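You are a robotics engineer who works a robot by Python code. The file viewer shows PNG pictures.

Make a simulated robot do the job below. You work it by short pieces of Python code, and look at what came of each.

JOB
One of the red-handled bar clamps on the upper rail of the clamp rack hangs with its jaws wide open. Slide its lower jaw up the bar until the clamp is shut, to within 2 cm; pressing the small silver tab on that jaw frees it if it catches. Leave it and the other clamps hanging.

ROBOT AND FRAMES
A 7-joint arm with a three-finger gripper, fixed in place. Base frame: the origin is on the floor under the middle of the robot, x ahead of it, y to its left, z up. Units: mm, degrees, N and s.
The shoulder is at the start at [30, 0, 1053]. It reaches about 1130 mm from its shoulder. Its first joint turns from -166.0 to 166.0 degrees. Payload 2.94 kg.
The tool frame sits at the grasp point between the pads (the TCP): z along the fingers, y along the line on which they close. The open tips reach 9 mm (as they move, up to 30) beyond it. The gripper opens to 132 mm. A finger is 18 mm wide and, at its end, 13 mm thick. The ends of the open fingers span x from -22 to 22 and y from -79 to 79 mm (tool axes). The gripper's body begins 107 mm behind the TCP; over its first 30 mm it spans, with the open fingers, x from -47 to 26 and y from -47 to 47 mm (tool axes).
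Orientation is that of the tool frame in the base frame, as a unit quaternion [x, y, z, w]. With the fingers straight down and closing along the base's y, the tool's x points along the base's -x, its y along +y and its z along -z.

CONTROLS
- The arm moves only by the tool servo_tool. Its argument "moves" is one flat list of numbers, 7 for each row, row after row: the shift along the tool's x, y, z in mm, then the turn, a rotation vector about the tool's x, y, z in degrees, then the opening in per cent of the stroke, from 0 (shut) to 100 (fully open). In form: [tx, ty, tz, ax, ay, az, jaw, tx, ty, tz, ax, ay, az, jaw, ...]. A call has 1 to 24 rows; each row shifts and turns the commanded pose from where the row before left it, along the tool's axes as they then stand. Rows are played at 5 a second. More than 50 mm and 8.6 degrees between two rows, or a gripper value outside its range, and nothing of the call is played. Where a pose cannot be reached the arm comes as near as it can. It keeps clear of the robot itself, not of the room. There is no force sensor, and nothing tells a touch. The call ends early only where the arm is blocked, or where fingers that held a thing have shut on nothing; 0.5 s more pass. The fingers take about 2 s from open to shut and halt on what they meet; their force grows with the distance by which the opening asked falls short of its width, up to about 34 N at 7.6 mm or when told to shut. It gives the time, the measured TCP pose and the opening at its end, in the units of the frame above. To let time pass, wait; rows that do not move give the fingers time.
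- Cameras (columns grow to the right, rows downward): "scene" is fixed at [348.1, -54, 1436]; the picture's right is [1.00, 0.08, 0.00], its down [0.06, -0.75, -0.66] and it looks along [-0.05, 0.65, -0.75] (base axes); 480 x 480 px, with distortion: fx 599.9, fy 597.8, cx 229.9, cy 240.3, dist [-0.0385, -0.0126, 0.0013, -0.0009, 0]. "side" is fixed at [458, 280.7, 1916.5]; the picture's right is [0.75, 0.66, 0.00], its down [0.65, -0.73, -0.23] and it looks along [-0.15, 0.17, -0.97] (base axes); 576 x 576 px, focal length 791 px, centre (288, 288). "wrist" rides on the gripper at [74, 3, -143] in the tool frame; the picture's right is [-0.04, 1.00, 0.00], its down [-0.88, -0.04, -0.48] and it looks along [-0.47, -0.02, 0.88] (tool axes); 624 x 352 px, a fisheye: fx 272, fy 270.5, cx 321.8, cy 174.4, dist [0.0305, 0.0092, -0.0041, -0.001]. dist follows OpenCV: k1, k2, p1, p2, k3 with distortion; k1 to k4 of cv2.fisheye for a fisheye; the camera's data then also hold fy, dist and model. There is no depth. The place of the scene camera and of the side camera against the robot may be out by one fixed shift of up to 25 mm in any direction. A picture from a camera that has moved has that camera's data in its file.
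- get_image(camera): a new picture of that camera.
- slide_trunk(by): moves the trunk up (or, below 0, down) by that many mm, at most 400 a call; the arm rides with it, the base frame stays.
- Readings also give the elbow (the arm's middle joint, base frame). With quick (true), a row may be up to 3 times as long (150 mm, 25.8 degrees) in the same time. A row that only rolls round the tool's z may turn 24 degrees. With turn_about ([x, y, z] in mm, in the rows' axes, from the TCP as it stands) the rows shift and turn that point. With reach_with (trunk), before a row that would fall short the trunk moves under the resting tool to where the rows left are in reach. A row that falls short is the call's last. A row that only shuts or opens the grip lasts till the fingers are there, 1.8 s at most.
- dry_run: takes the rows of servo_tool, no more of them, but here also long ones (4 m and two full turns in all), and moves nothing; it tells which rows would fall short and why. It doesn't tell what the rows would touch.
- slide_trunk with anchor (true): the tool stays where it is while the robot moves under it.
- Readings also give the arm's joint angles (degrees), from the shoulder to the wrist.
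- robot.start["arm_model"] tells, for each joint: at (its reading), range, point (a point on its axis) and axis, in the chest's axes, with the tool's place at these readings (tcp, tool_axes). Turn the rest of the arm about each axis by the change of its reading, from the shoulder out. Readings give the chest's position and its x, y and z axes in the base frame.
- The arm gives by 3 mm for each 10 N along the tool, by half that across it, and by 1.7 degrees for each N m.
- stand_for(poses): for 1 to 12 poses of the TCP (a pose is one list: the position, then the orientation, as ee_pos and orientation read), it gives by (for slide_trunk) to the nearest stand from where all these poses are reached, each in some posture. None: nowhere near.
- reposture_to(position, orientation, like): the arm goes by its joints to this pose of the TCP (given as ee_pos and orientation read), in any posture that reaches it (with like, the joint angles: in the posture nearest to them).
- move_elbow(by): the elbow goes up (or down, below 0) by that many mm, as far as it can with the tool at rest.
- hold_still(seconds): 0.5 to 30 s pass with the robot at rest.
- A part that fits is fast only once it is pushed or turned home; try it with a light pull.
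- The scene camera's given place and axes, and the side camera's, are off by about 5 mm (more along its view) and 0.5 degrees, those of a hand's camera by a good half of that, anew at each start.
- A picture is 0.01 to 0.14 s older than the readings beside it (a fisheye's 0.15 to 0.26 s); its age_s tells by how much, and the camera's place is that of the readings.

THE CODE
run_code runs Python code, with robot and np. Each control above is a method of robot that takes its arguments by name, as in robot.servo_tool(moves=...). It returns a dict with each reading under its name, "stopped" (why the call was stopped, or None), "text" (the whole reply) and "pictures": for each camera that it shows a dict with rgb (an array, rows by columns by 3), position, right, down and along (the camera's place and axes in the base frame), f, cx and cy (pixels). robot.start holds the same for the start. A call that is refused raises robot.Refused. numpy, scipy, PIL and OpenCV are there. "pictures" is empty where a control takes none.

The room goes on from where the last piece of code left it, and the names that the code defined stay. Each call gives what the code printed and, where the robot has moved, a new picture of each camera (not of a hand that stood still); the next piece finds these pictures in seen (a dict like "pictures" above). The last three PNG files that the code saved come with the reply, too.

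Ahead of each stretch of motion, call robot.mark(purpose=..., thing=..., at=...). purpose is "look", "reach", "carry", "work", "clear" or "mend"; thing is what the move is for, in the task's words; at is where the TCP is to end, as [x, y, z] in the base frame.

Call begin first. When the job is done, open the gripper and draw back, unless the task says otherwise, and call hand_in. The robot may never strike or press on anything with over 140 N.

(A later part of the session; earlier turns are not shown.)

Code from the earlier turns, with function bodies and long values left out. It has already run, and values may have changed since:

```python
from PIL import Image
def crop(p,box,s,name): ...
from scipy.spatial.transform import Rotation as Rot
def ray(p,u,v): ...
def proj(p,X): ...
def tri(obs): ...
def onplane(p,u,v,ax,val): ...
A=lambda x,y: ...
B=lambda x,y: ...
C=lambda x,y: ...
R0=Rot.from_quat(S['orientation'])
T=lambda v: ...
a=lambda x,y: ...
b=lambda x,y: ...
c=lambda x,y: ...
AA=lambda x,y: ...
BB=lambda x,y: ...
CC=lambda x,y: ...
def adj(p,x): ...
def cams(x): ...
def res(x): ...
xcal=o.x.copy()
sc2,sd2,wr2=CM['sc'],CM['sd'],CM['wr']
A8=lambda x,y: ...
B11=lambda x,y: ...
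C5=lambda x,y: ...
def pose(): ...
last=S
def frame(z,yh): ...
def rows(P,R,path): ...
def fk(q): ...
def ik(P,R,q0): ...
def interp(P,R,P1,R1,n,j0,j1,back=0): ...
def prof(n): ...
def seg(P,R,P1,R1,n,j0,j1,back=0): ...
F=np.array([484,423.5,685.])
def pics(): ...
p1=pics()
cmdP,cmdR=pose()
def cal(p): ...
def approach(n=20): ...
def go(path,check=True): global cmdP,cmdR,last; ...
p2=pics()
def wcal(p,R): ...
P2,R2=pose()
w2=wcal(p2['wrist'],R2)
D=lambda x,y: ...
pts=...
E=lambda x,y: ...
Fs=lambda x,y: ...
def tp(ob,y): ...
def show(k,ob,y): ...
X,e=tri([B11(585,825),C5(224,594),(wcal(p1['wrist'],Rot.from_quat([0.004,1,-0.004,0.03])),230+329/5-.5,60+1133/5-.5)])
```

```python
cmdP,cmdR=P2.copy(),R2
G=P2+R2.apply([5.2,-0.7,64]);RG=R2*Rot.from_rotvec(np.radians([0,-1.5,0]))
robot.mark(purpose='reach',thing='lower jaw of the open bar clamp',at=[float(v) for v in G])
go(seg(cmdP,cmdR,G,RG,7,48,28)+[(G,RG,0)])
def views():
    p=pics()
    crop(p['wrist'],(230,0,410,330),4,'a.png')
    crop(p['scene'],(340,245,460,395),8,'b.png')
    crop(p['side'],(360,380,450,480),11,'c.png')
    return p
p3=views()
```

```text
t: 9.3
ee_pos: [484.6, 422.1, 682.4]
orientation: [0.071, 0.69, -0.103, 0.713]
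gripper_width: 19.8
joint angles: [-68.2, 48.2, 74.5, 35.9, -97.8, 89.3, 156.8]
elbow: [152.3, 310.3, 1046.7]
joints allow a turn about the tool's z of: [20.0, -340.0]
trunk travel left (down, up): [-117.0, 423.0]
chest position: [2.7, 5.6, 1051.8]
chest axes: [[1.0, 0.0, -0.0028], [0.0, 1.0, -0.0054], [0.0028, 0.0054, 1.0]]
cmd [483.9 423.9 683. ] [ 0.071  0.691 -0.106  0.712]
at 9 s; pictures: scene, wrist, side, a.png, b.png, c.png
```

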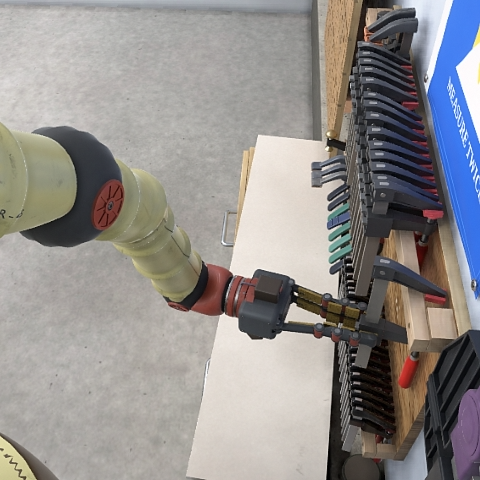

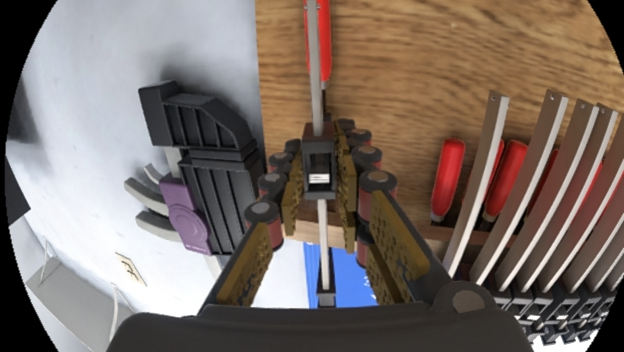

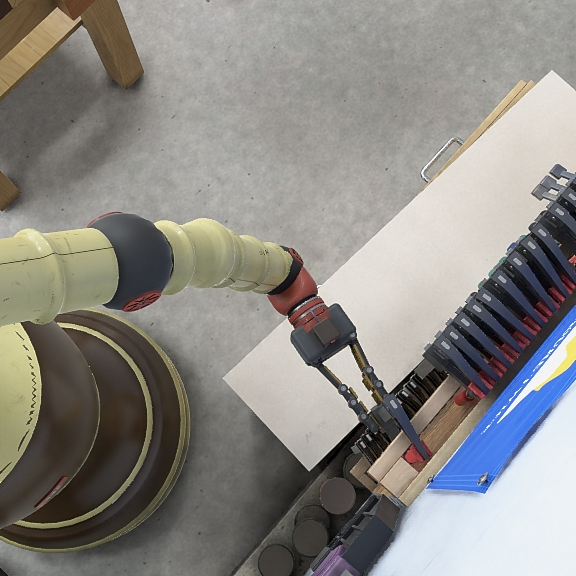

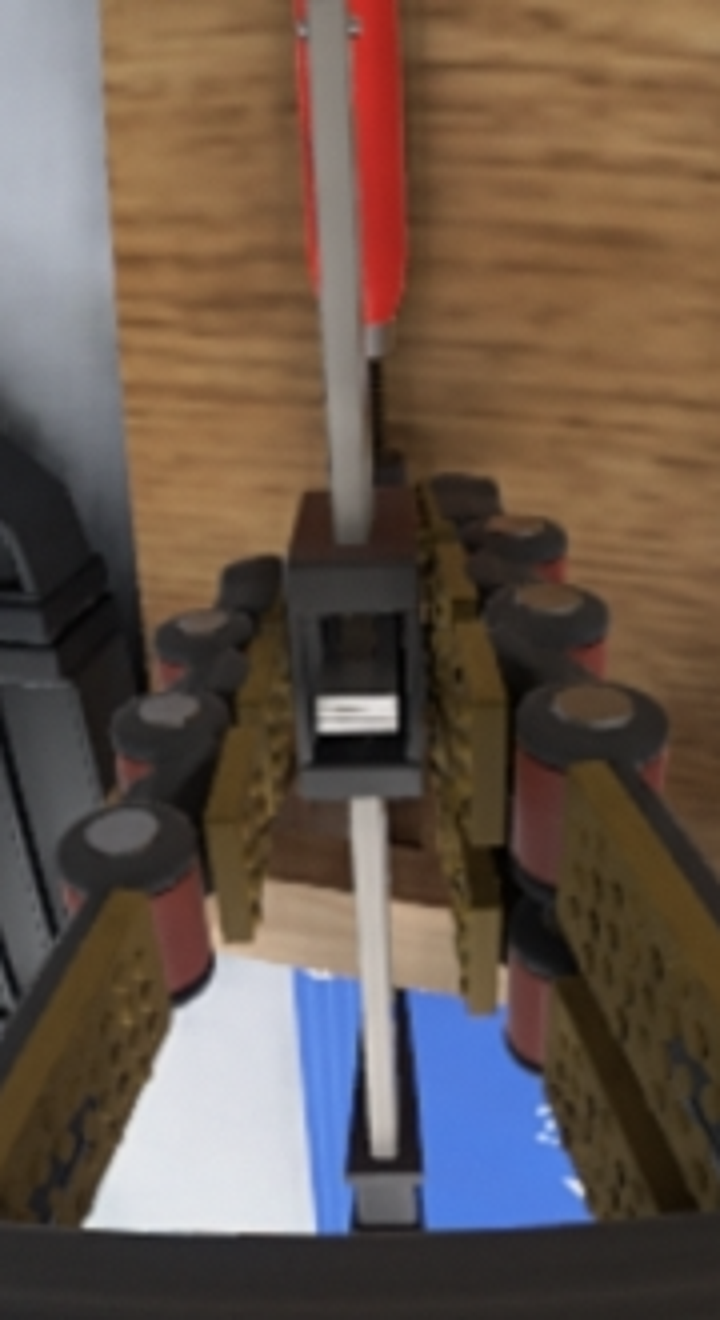

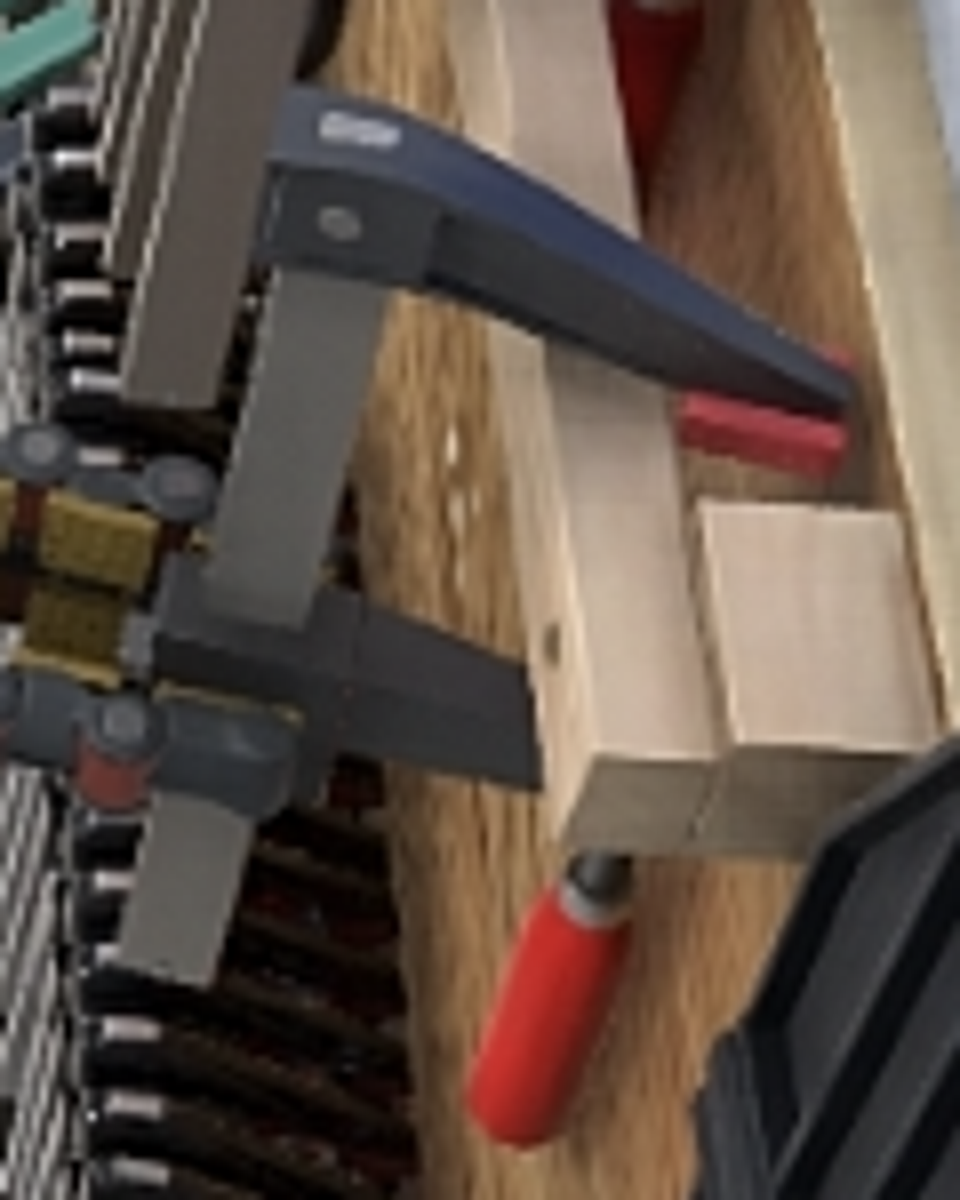

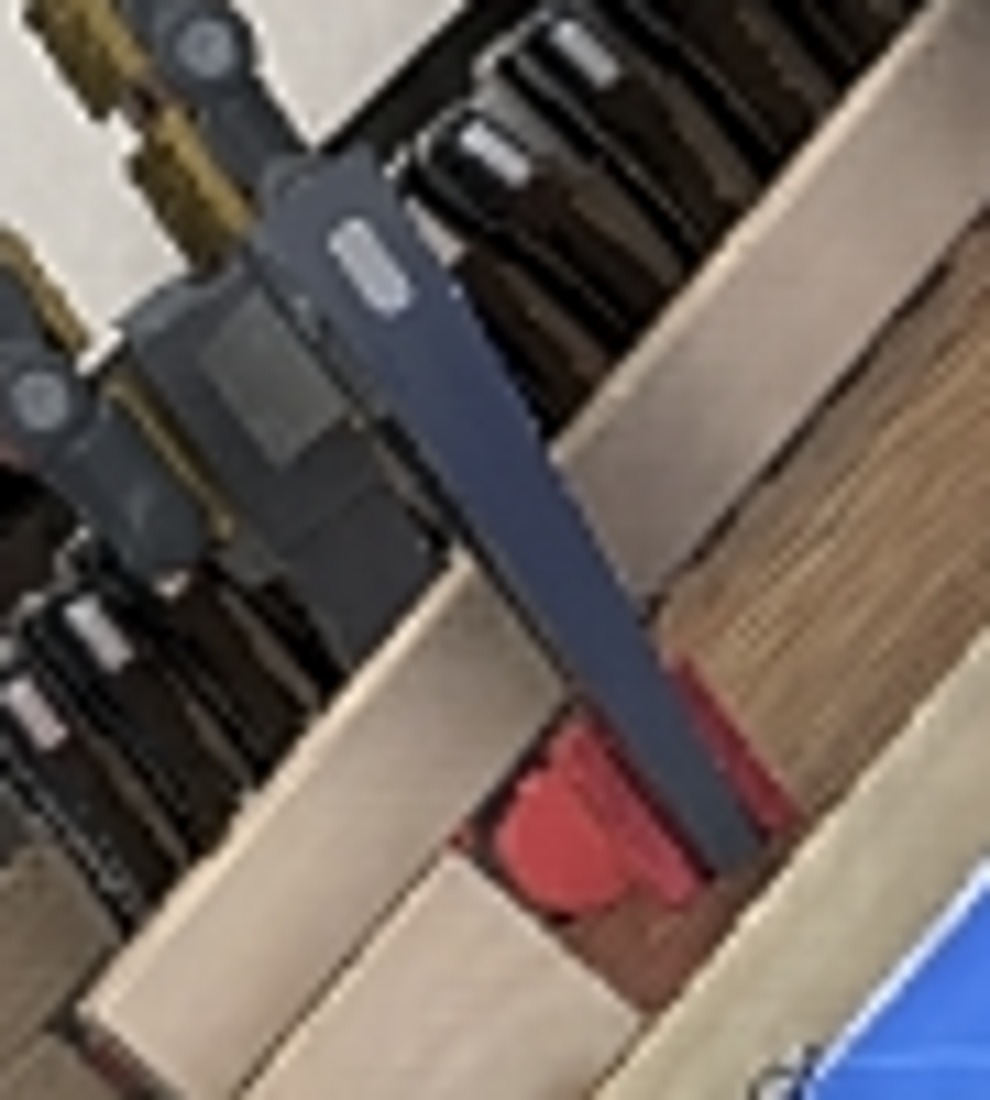

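```python
U=RG.apply([-1,0,0])
robot.mark(purpose='work',thing='slide the lower jaw up the bar',at=[float(v) for v in G+U*60])
go(seg(cmdP,cmdR,G+U*15,RG,4,0,0))
p4=views()
```

```text
t: 10.5
ee_pos: [482.9, 422.7, 698.2]
orientation: [0.071, 0.69, -0.104, 0.713]
gripper_width: 19.8
joint angles: [-68.4, 45.4, 75.3, 37.5, -97.7, 89.4, 156.4]
elbow: [151.8, 306.4, 1062.9]
joints allow a turn about the tool's z of: [20.0, -340.0]
trunk travel left (down, up): [-117.0, 423.0]
chest position: [2.8, 5.5, 1051.8]
chest axes: [[1.0, -0.0001, -0.0029], [0.0, 1.0, -0.0053], [0.0029, 0.0053, 1.0]]
cmd [483.6 424.7 698. ] [ 0.071  0.691 -0.106  0.712]
at 11 s; pictures: scene, wrist, side, a.png, b.png, c.png
```

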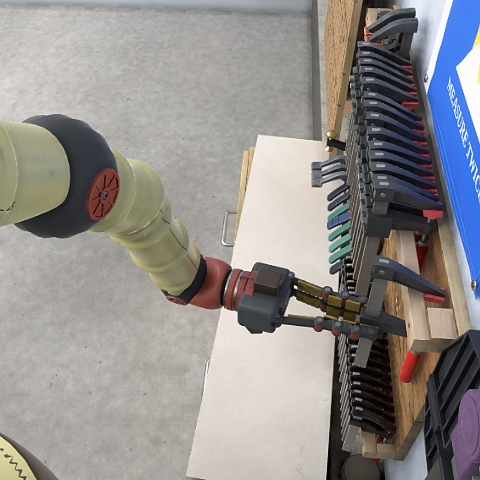

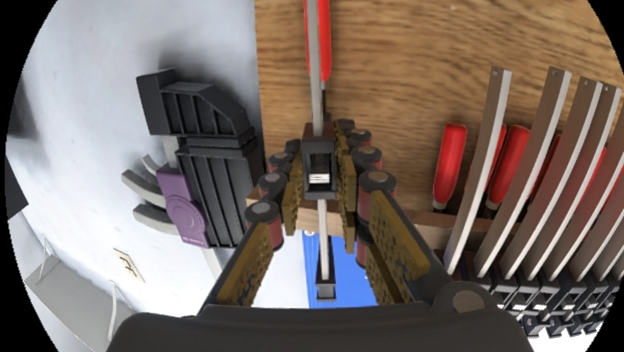

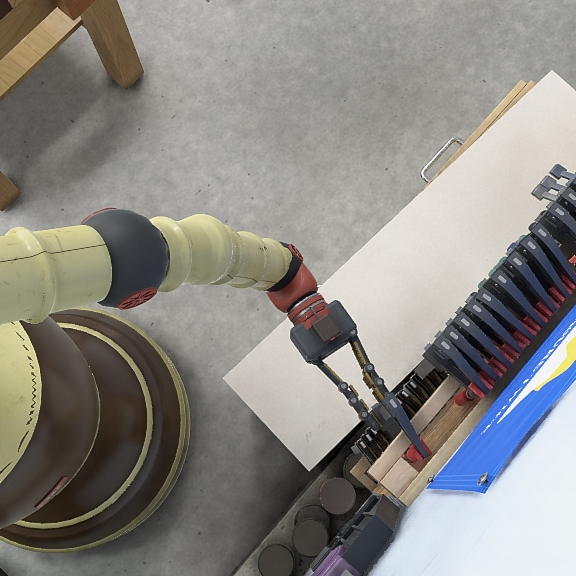

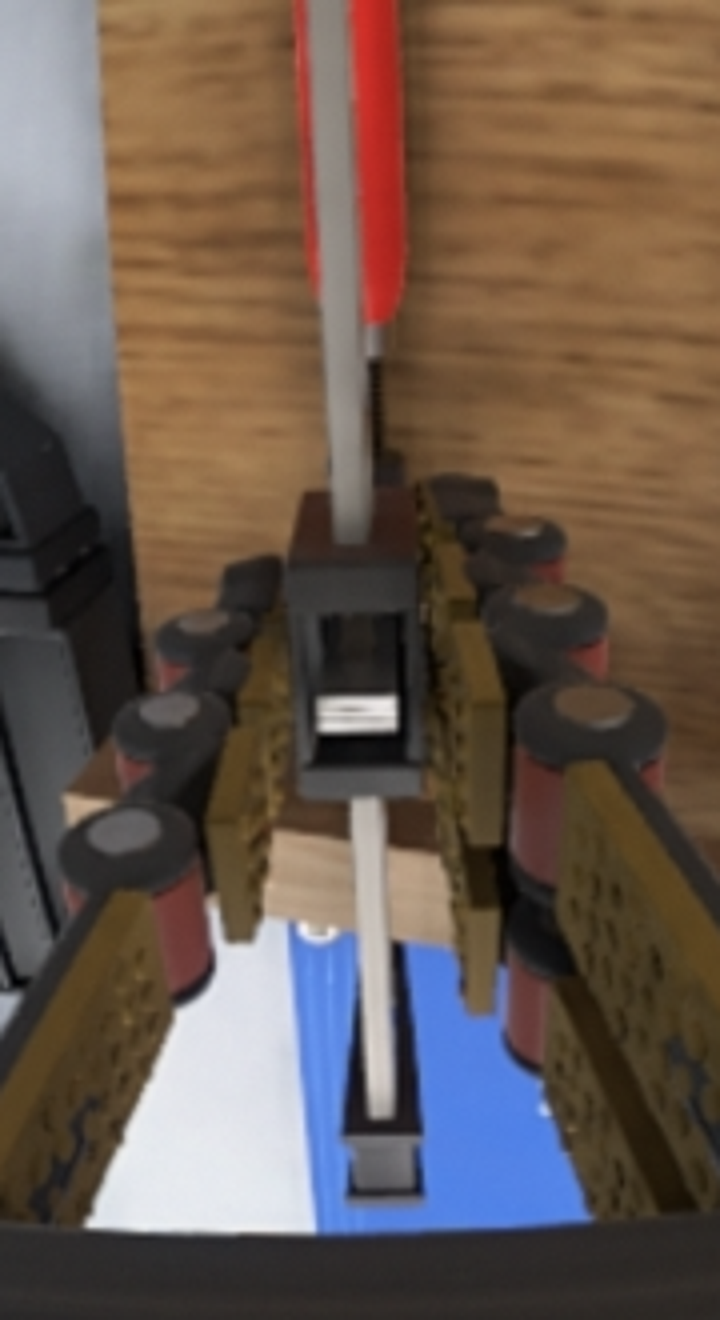

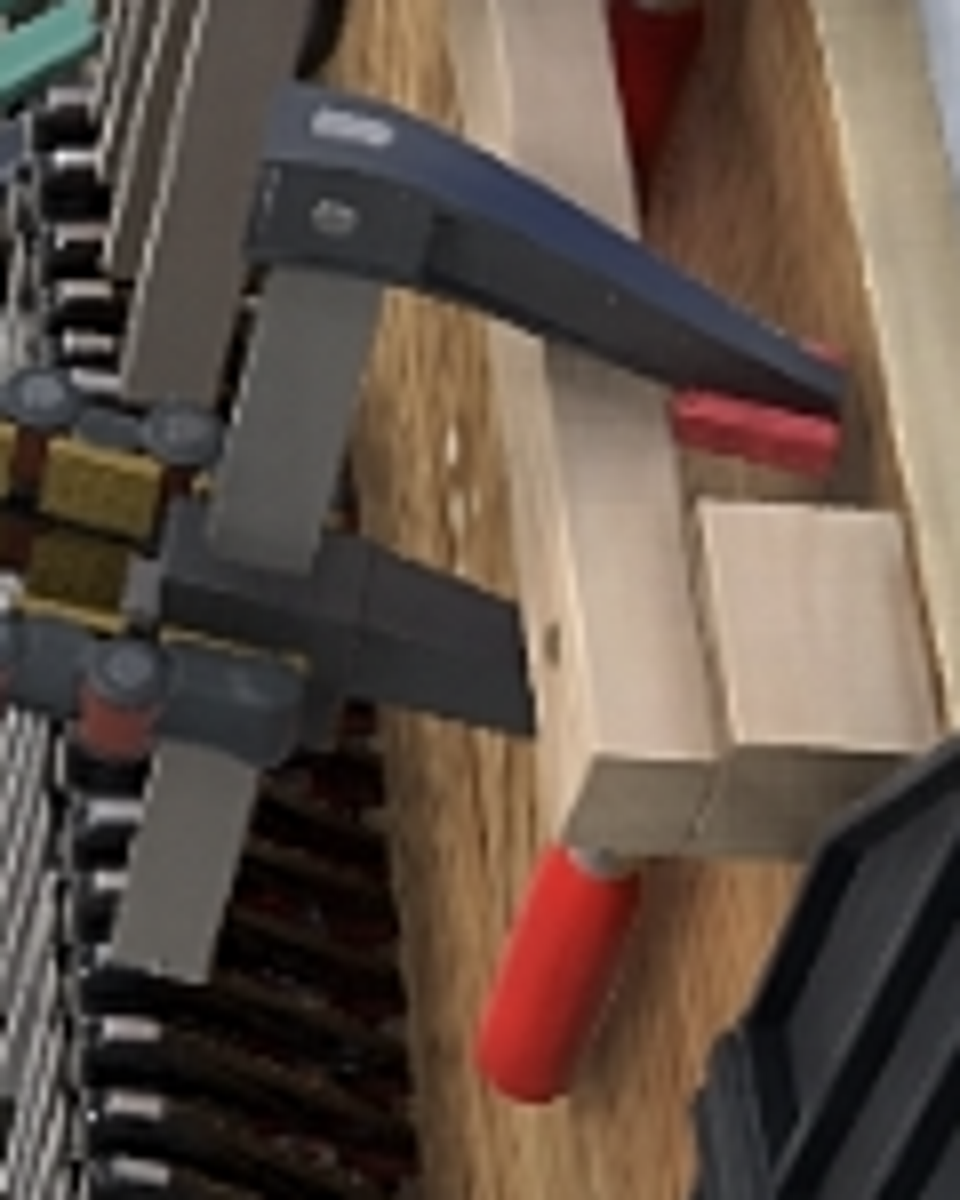

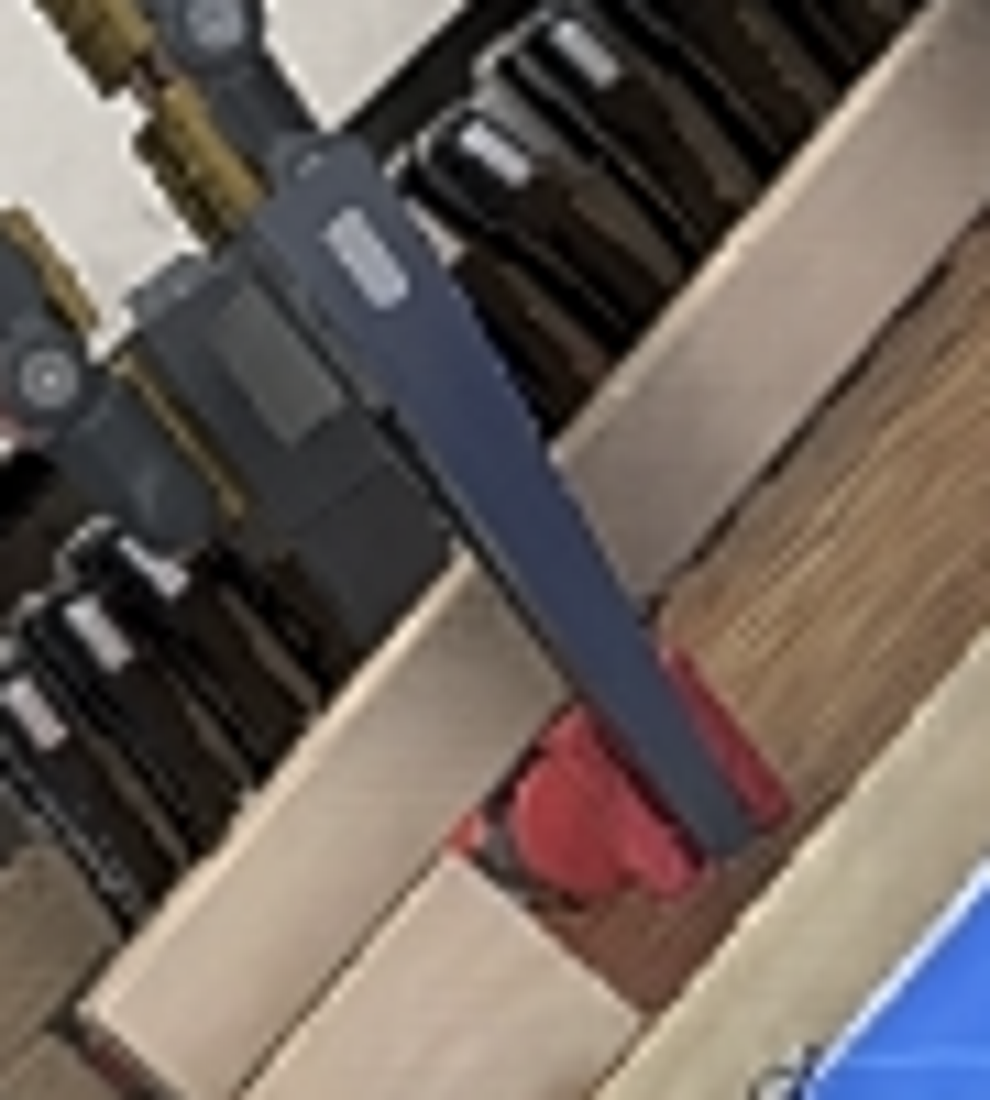

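```python
Z=RG.apply([0,0,1])
go(seg(cmdP,cmdR,G+U*57+Z*1.5,RG,8,0,0))
p5=views()
```

```text
t: 12.7
ee_pos: [482.5, 426.4, 740.2]
orientation: [0.07, 0.69, -0.103, 0.713]
gripper_width: 19.8
joint angles: [-68.6, 38.1, 77.0, 41.7, -97.6, 89.3, 154.8]
elbow: [147.7, 300.4, 1097.2]
joints allow a turn about the tool's z of: [20.0, -340.0]
trunk travel left (down, up): [-117.0, 423.0]
chest position: [2.8, 5.7, 1051.8]
chest axes: [[1.0, 0.0, -0.0029], [0.0, 1.0, -0.0055], [0.0029, 0.0055, 1.0]]
cmd [484.  426.6 739.9] [ 0.071  0.691 -0.106  0.712]
at 13 s; pictures: scene, wrist, side, a.png, b.png, c.png
```

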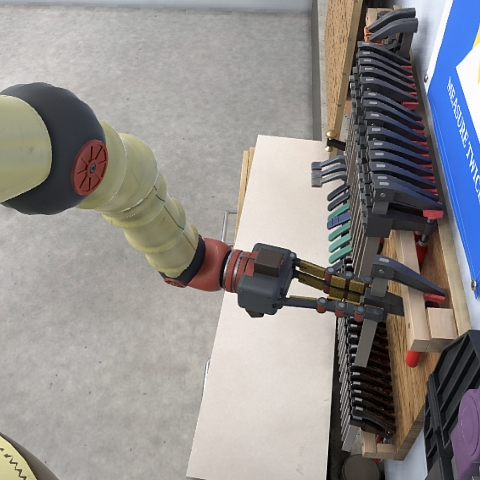

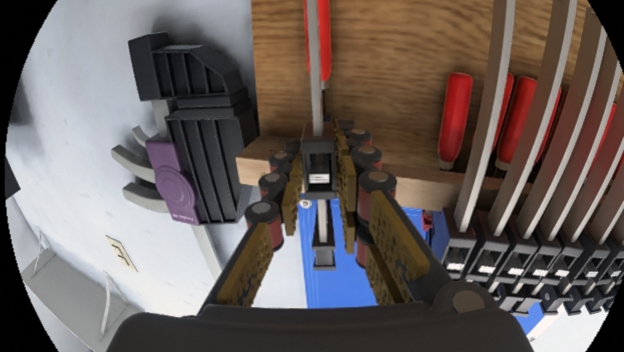

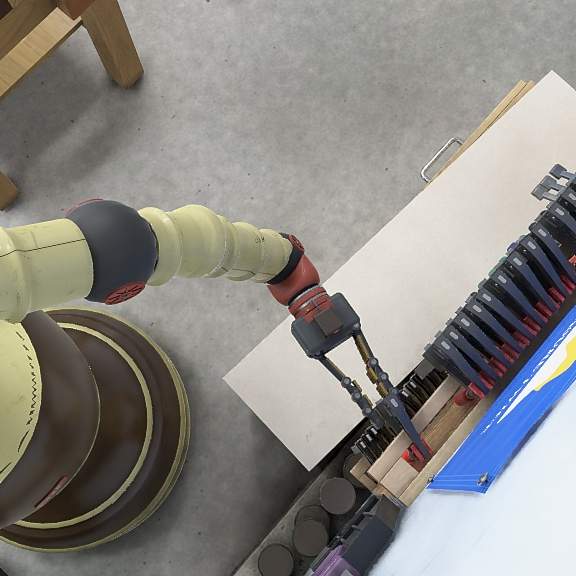

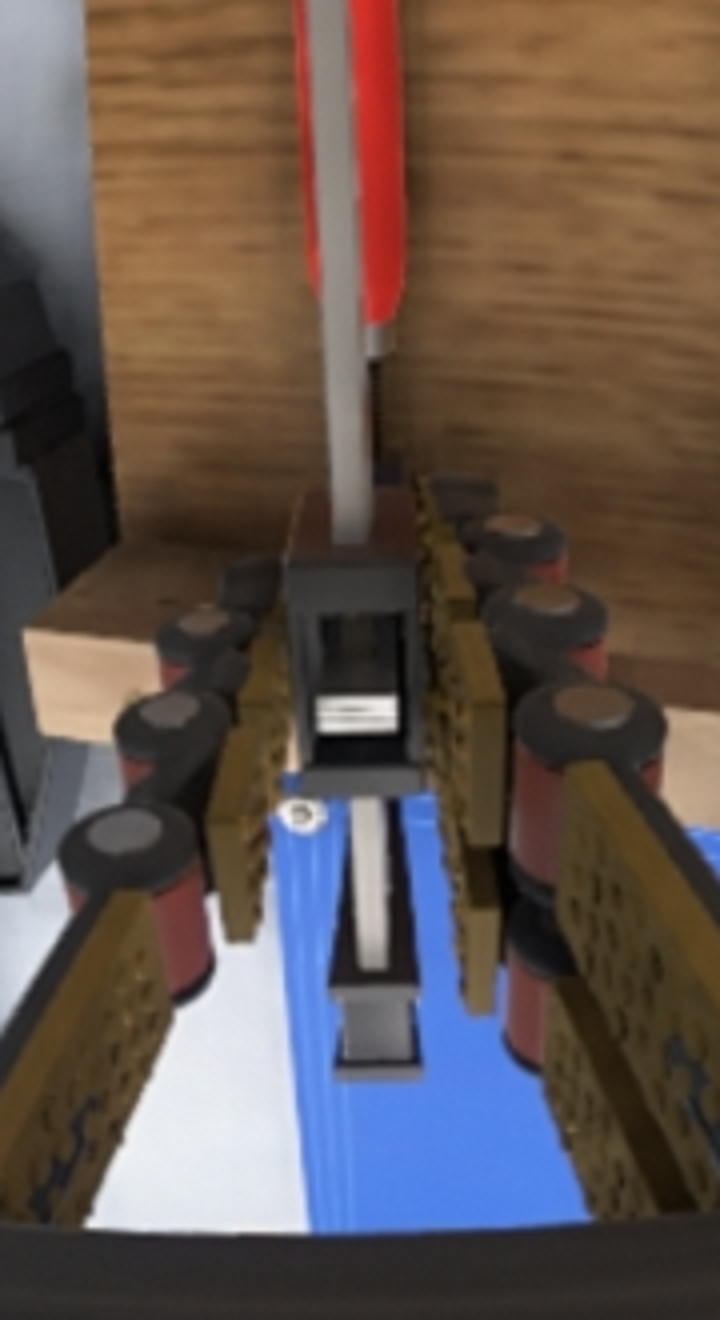

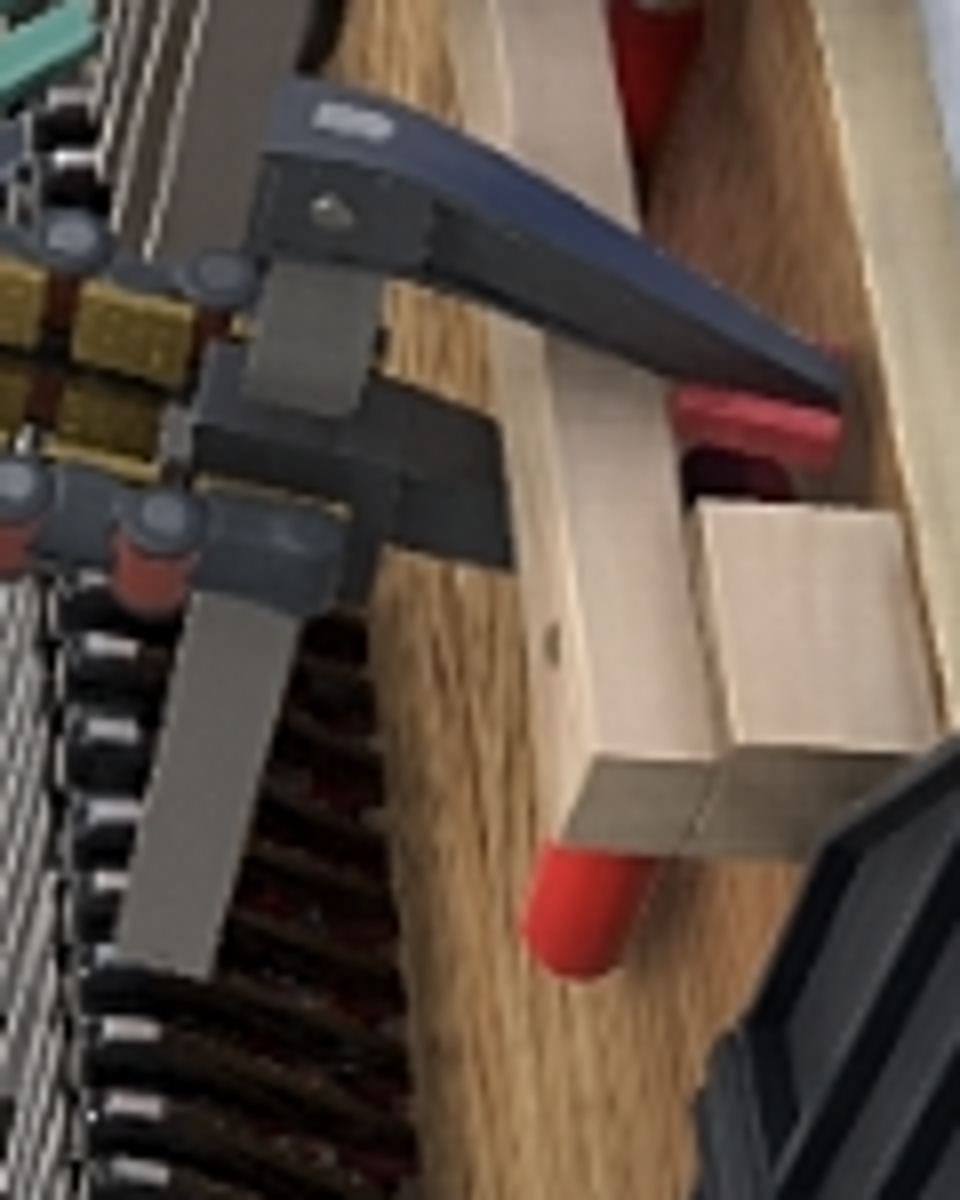

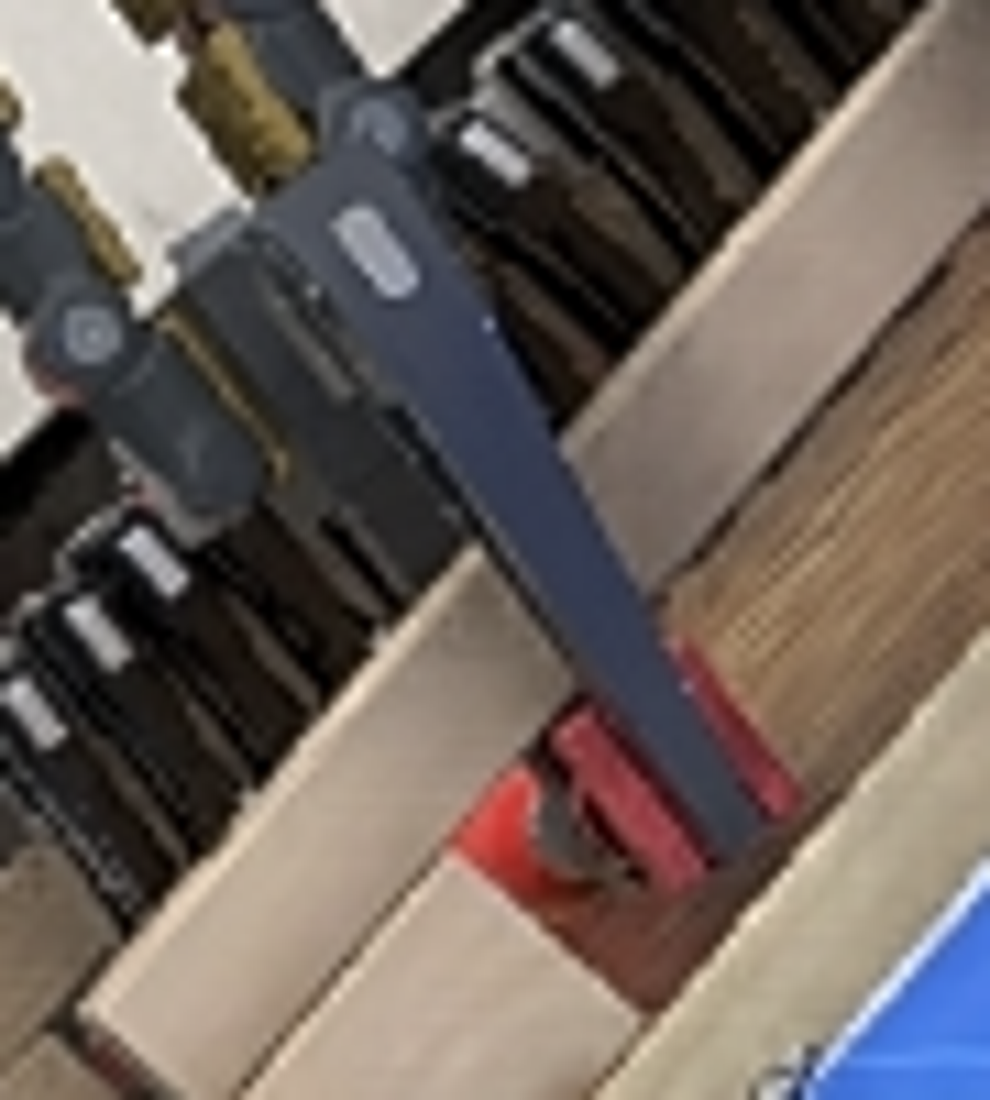

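```python
go(seg(cmdP,cmdR,G+U*63+Z*2,RG,3,0,0))
p6=views()
```

```text
t: 13.5
ee_pos: [482.8, 425.5, 744.0]
orientation: [0.069, 0.691, -0.102, 0.713]
gripper_width: 19.8
joint angles: [-68.6, 36.9, 77.3, 42.4, -97.6, 89.1, 154.7]
elbow: [146.0, 297.8, 1101.2]
joints allow a turn about the tool's z of: [20.0, -340.0]
trunk travel left (down, up): [-117.0, 423.0]
chest position: [2.9, 5.9, 1051.7]
chest axes: [[1.0, 0.0, -0.0029], [-0.0001, 1.0, -0.0056], [0.0029, 0.0056, 1.0]]
cmd [484.4 426.8 745.9] [ 0.071  0.691 -0.106  0.712]
at 14 s; pictures: scene, wrist, side, a.png, b.png, c.png
```

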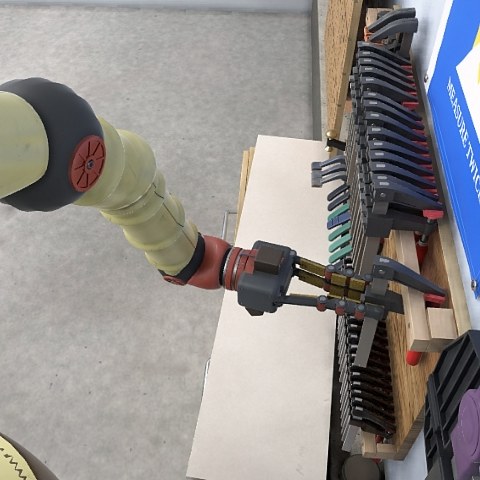

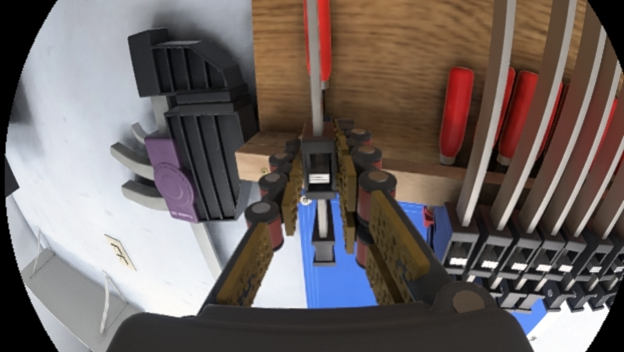

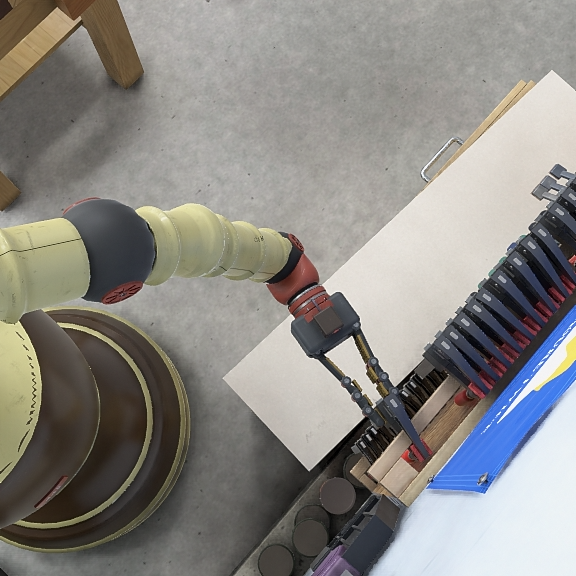

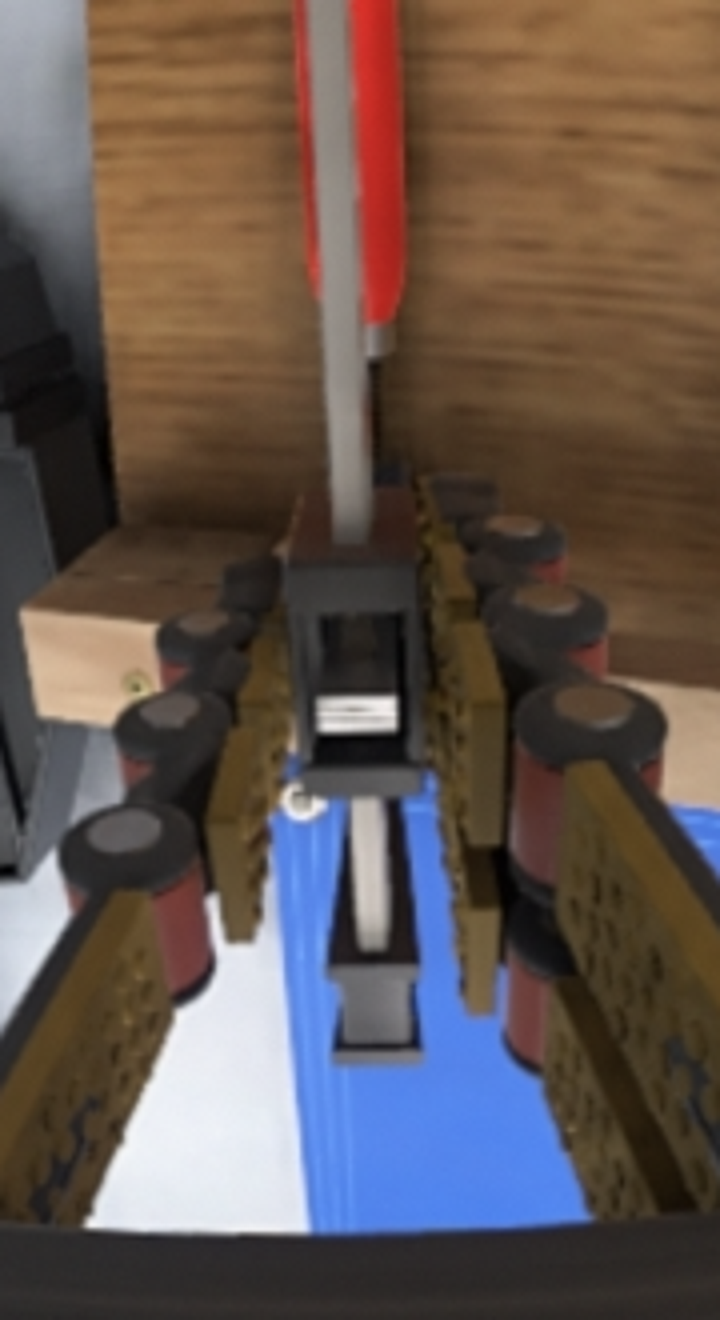

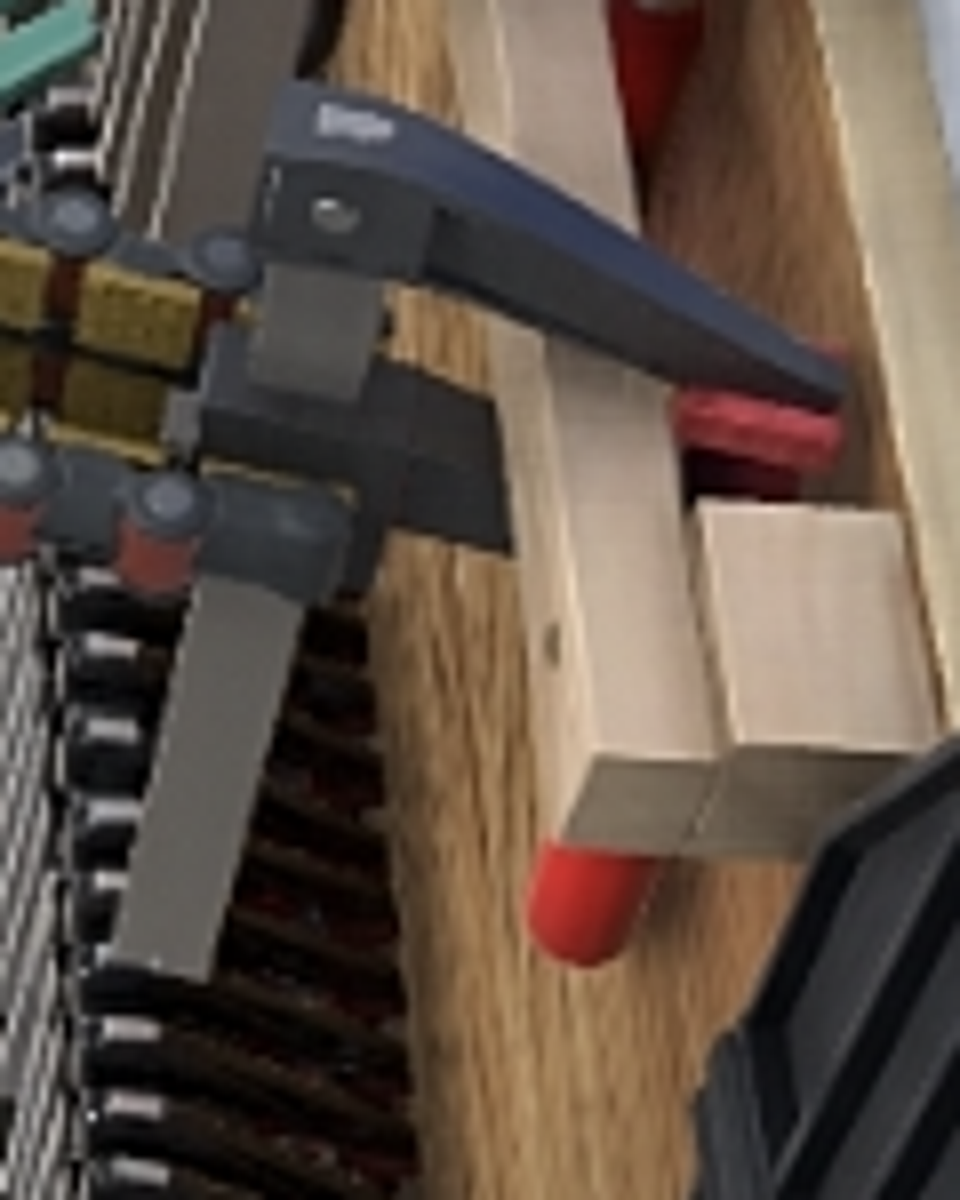

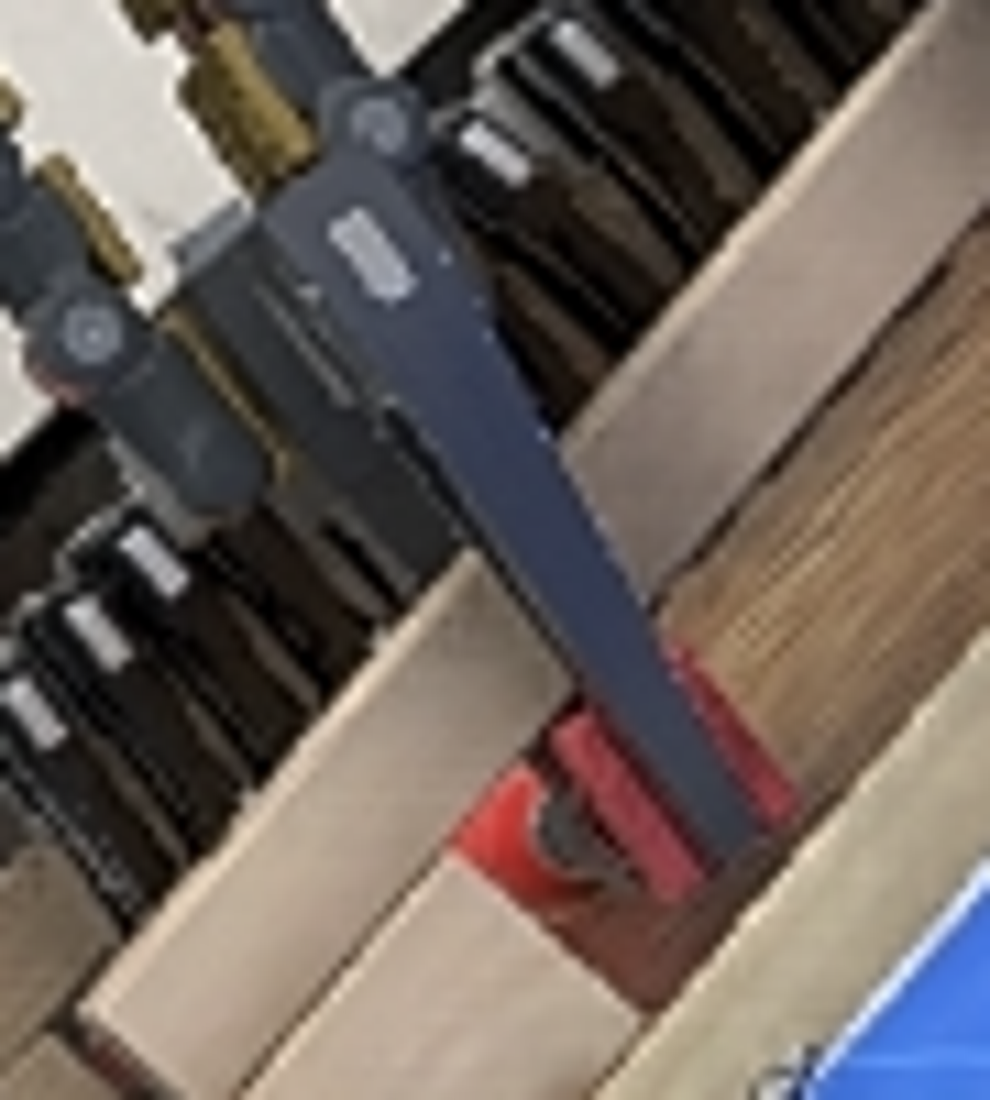

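```python
def wt(u,v,z):
    o,d=ray(w2,u,v);o=R2.inv().apply(o-P2);d=R2.inv().apply(d);return (o+d*(z-o[2])/d[2]).round(1)
W4=lambda x,y:(230+x/4-.5,y/4-.5)
print('slider',wt(*W4(360,797),0),wt(*W4(352,563),0))
for y in(1174,1135,986,966):print('top jaw',wt(*W4(378,y),2))
for q in([-68.2,48.2,74.5,35.9,-97.8,89.3,156.8],[-68.4,45.4,75.3,37.5,-97.7,89.4,156.4],[-68.6,38.1,77.0,41.7,-97.6,89.3,154.8],last['joint angles']):print(fk(q)[0].round(1))
def gam(p,box,s,g=.55):
    im=Image.fromarray((255*(p['rgb']/255.)**g).astype('uint8')).crop(box);return im.resize((im.width*s,im.height*s),Image.BICUBIC)
def avg(cam,n=6):
    ps=[robot.get_image(camera=cam)['pictures'][cam] for _ in range(n)];p=dict(ps[0]);p['rgb']=np.mean([q['rgb'] for q in ps],0).astype('uint8');return p
s6=avg('scene');w6=avg('wrist')
gam(s6,(355,170,455,330),9).save('a.png')
gam(w6,(290,130,520,320),6).save('b.png')
im=Image.new('RGB',(1400,700));im.paste(gam(p5['scene'],(415,282,450,317),20),(0,0));im.paste(gam(s6,(415,282,450,317),20),(700,0));im.save('c.png')
```

```text
slider [-18.9  -1.9   0. ] [20.4 -1.3  0. ]
top jaw [-118.6   -2.5    2. ]
top jaw [-104.9   -2.     2. ]
top jaw [-61.6  -0.5   2. ]
top jaw [-56.7  -0.4   2. ]
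[482.7 417.7 687.9]
[481.2 419.1 703.5]
[480.1 421.5 744.9]
[480.1 421.5 750.7]
at 14 s; pictures: a.png, b.png, c.png
```

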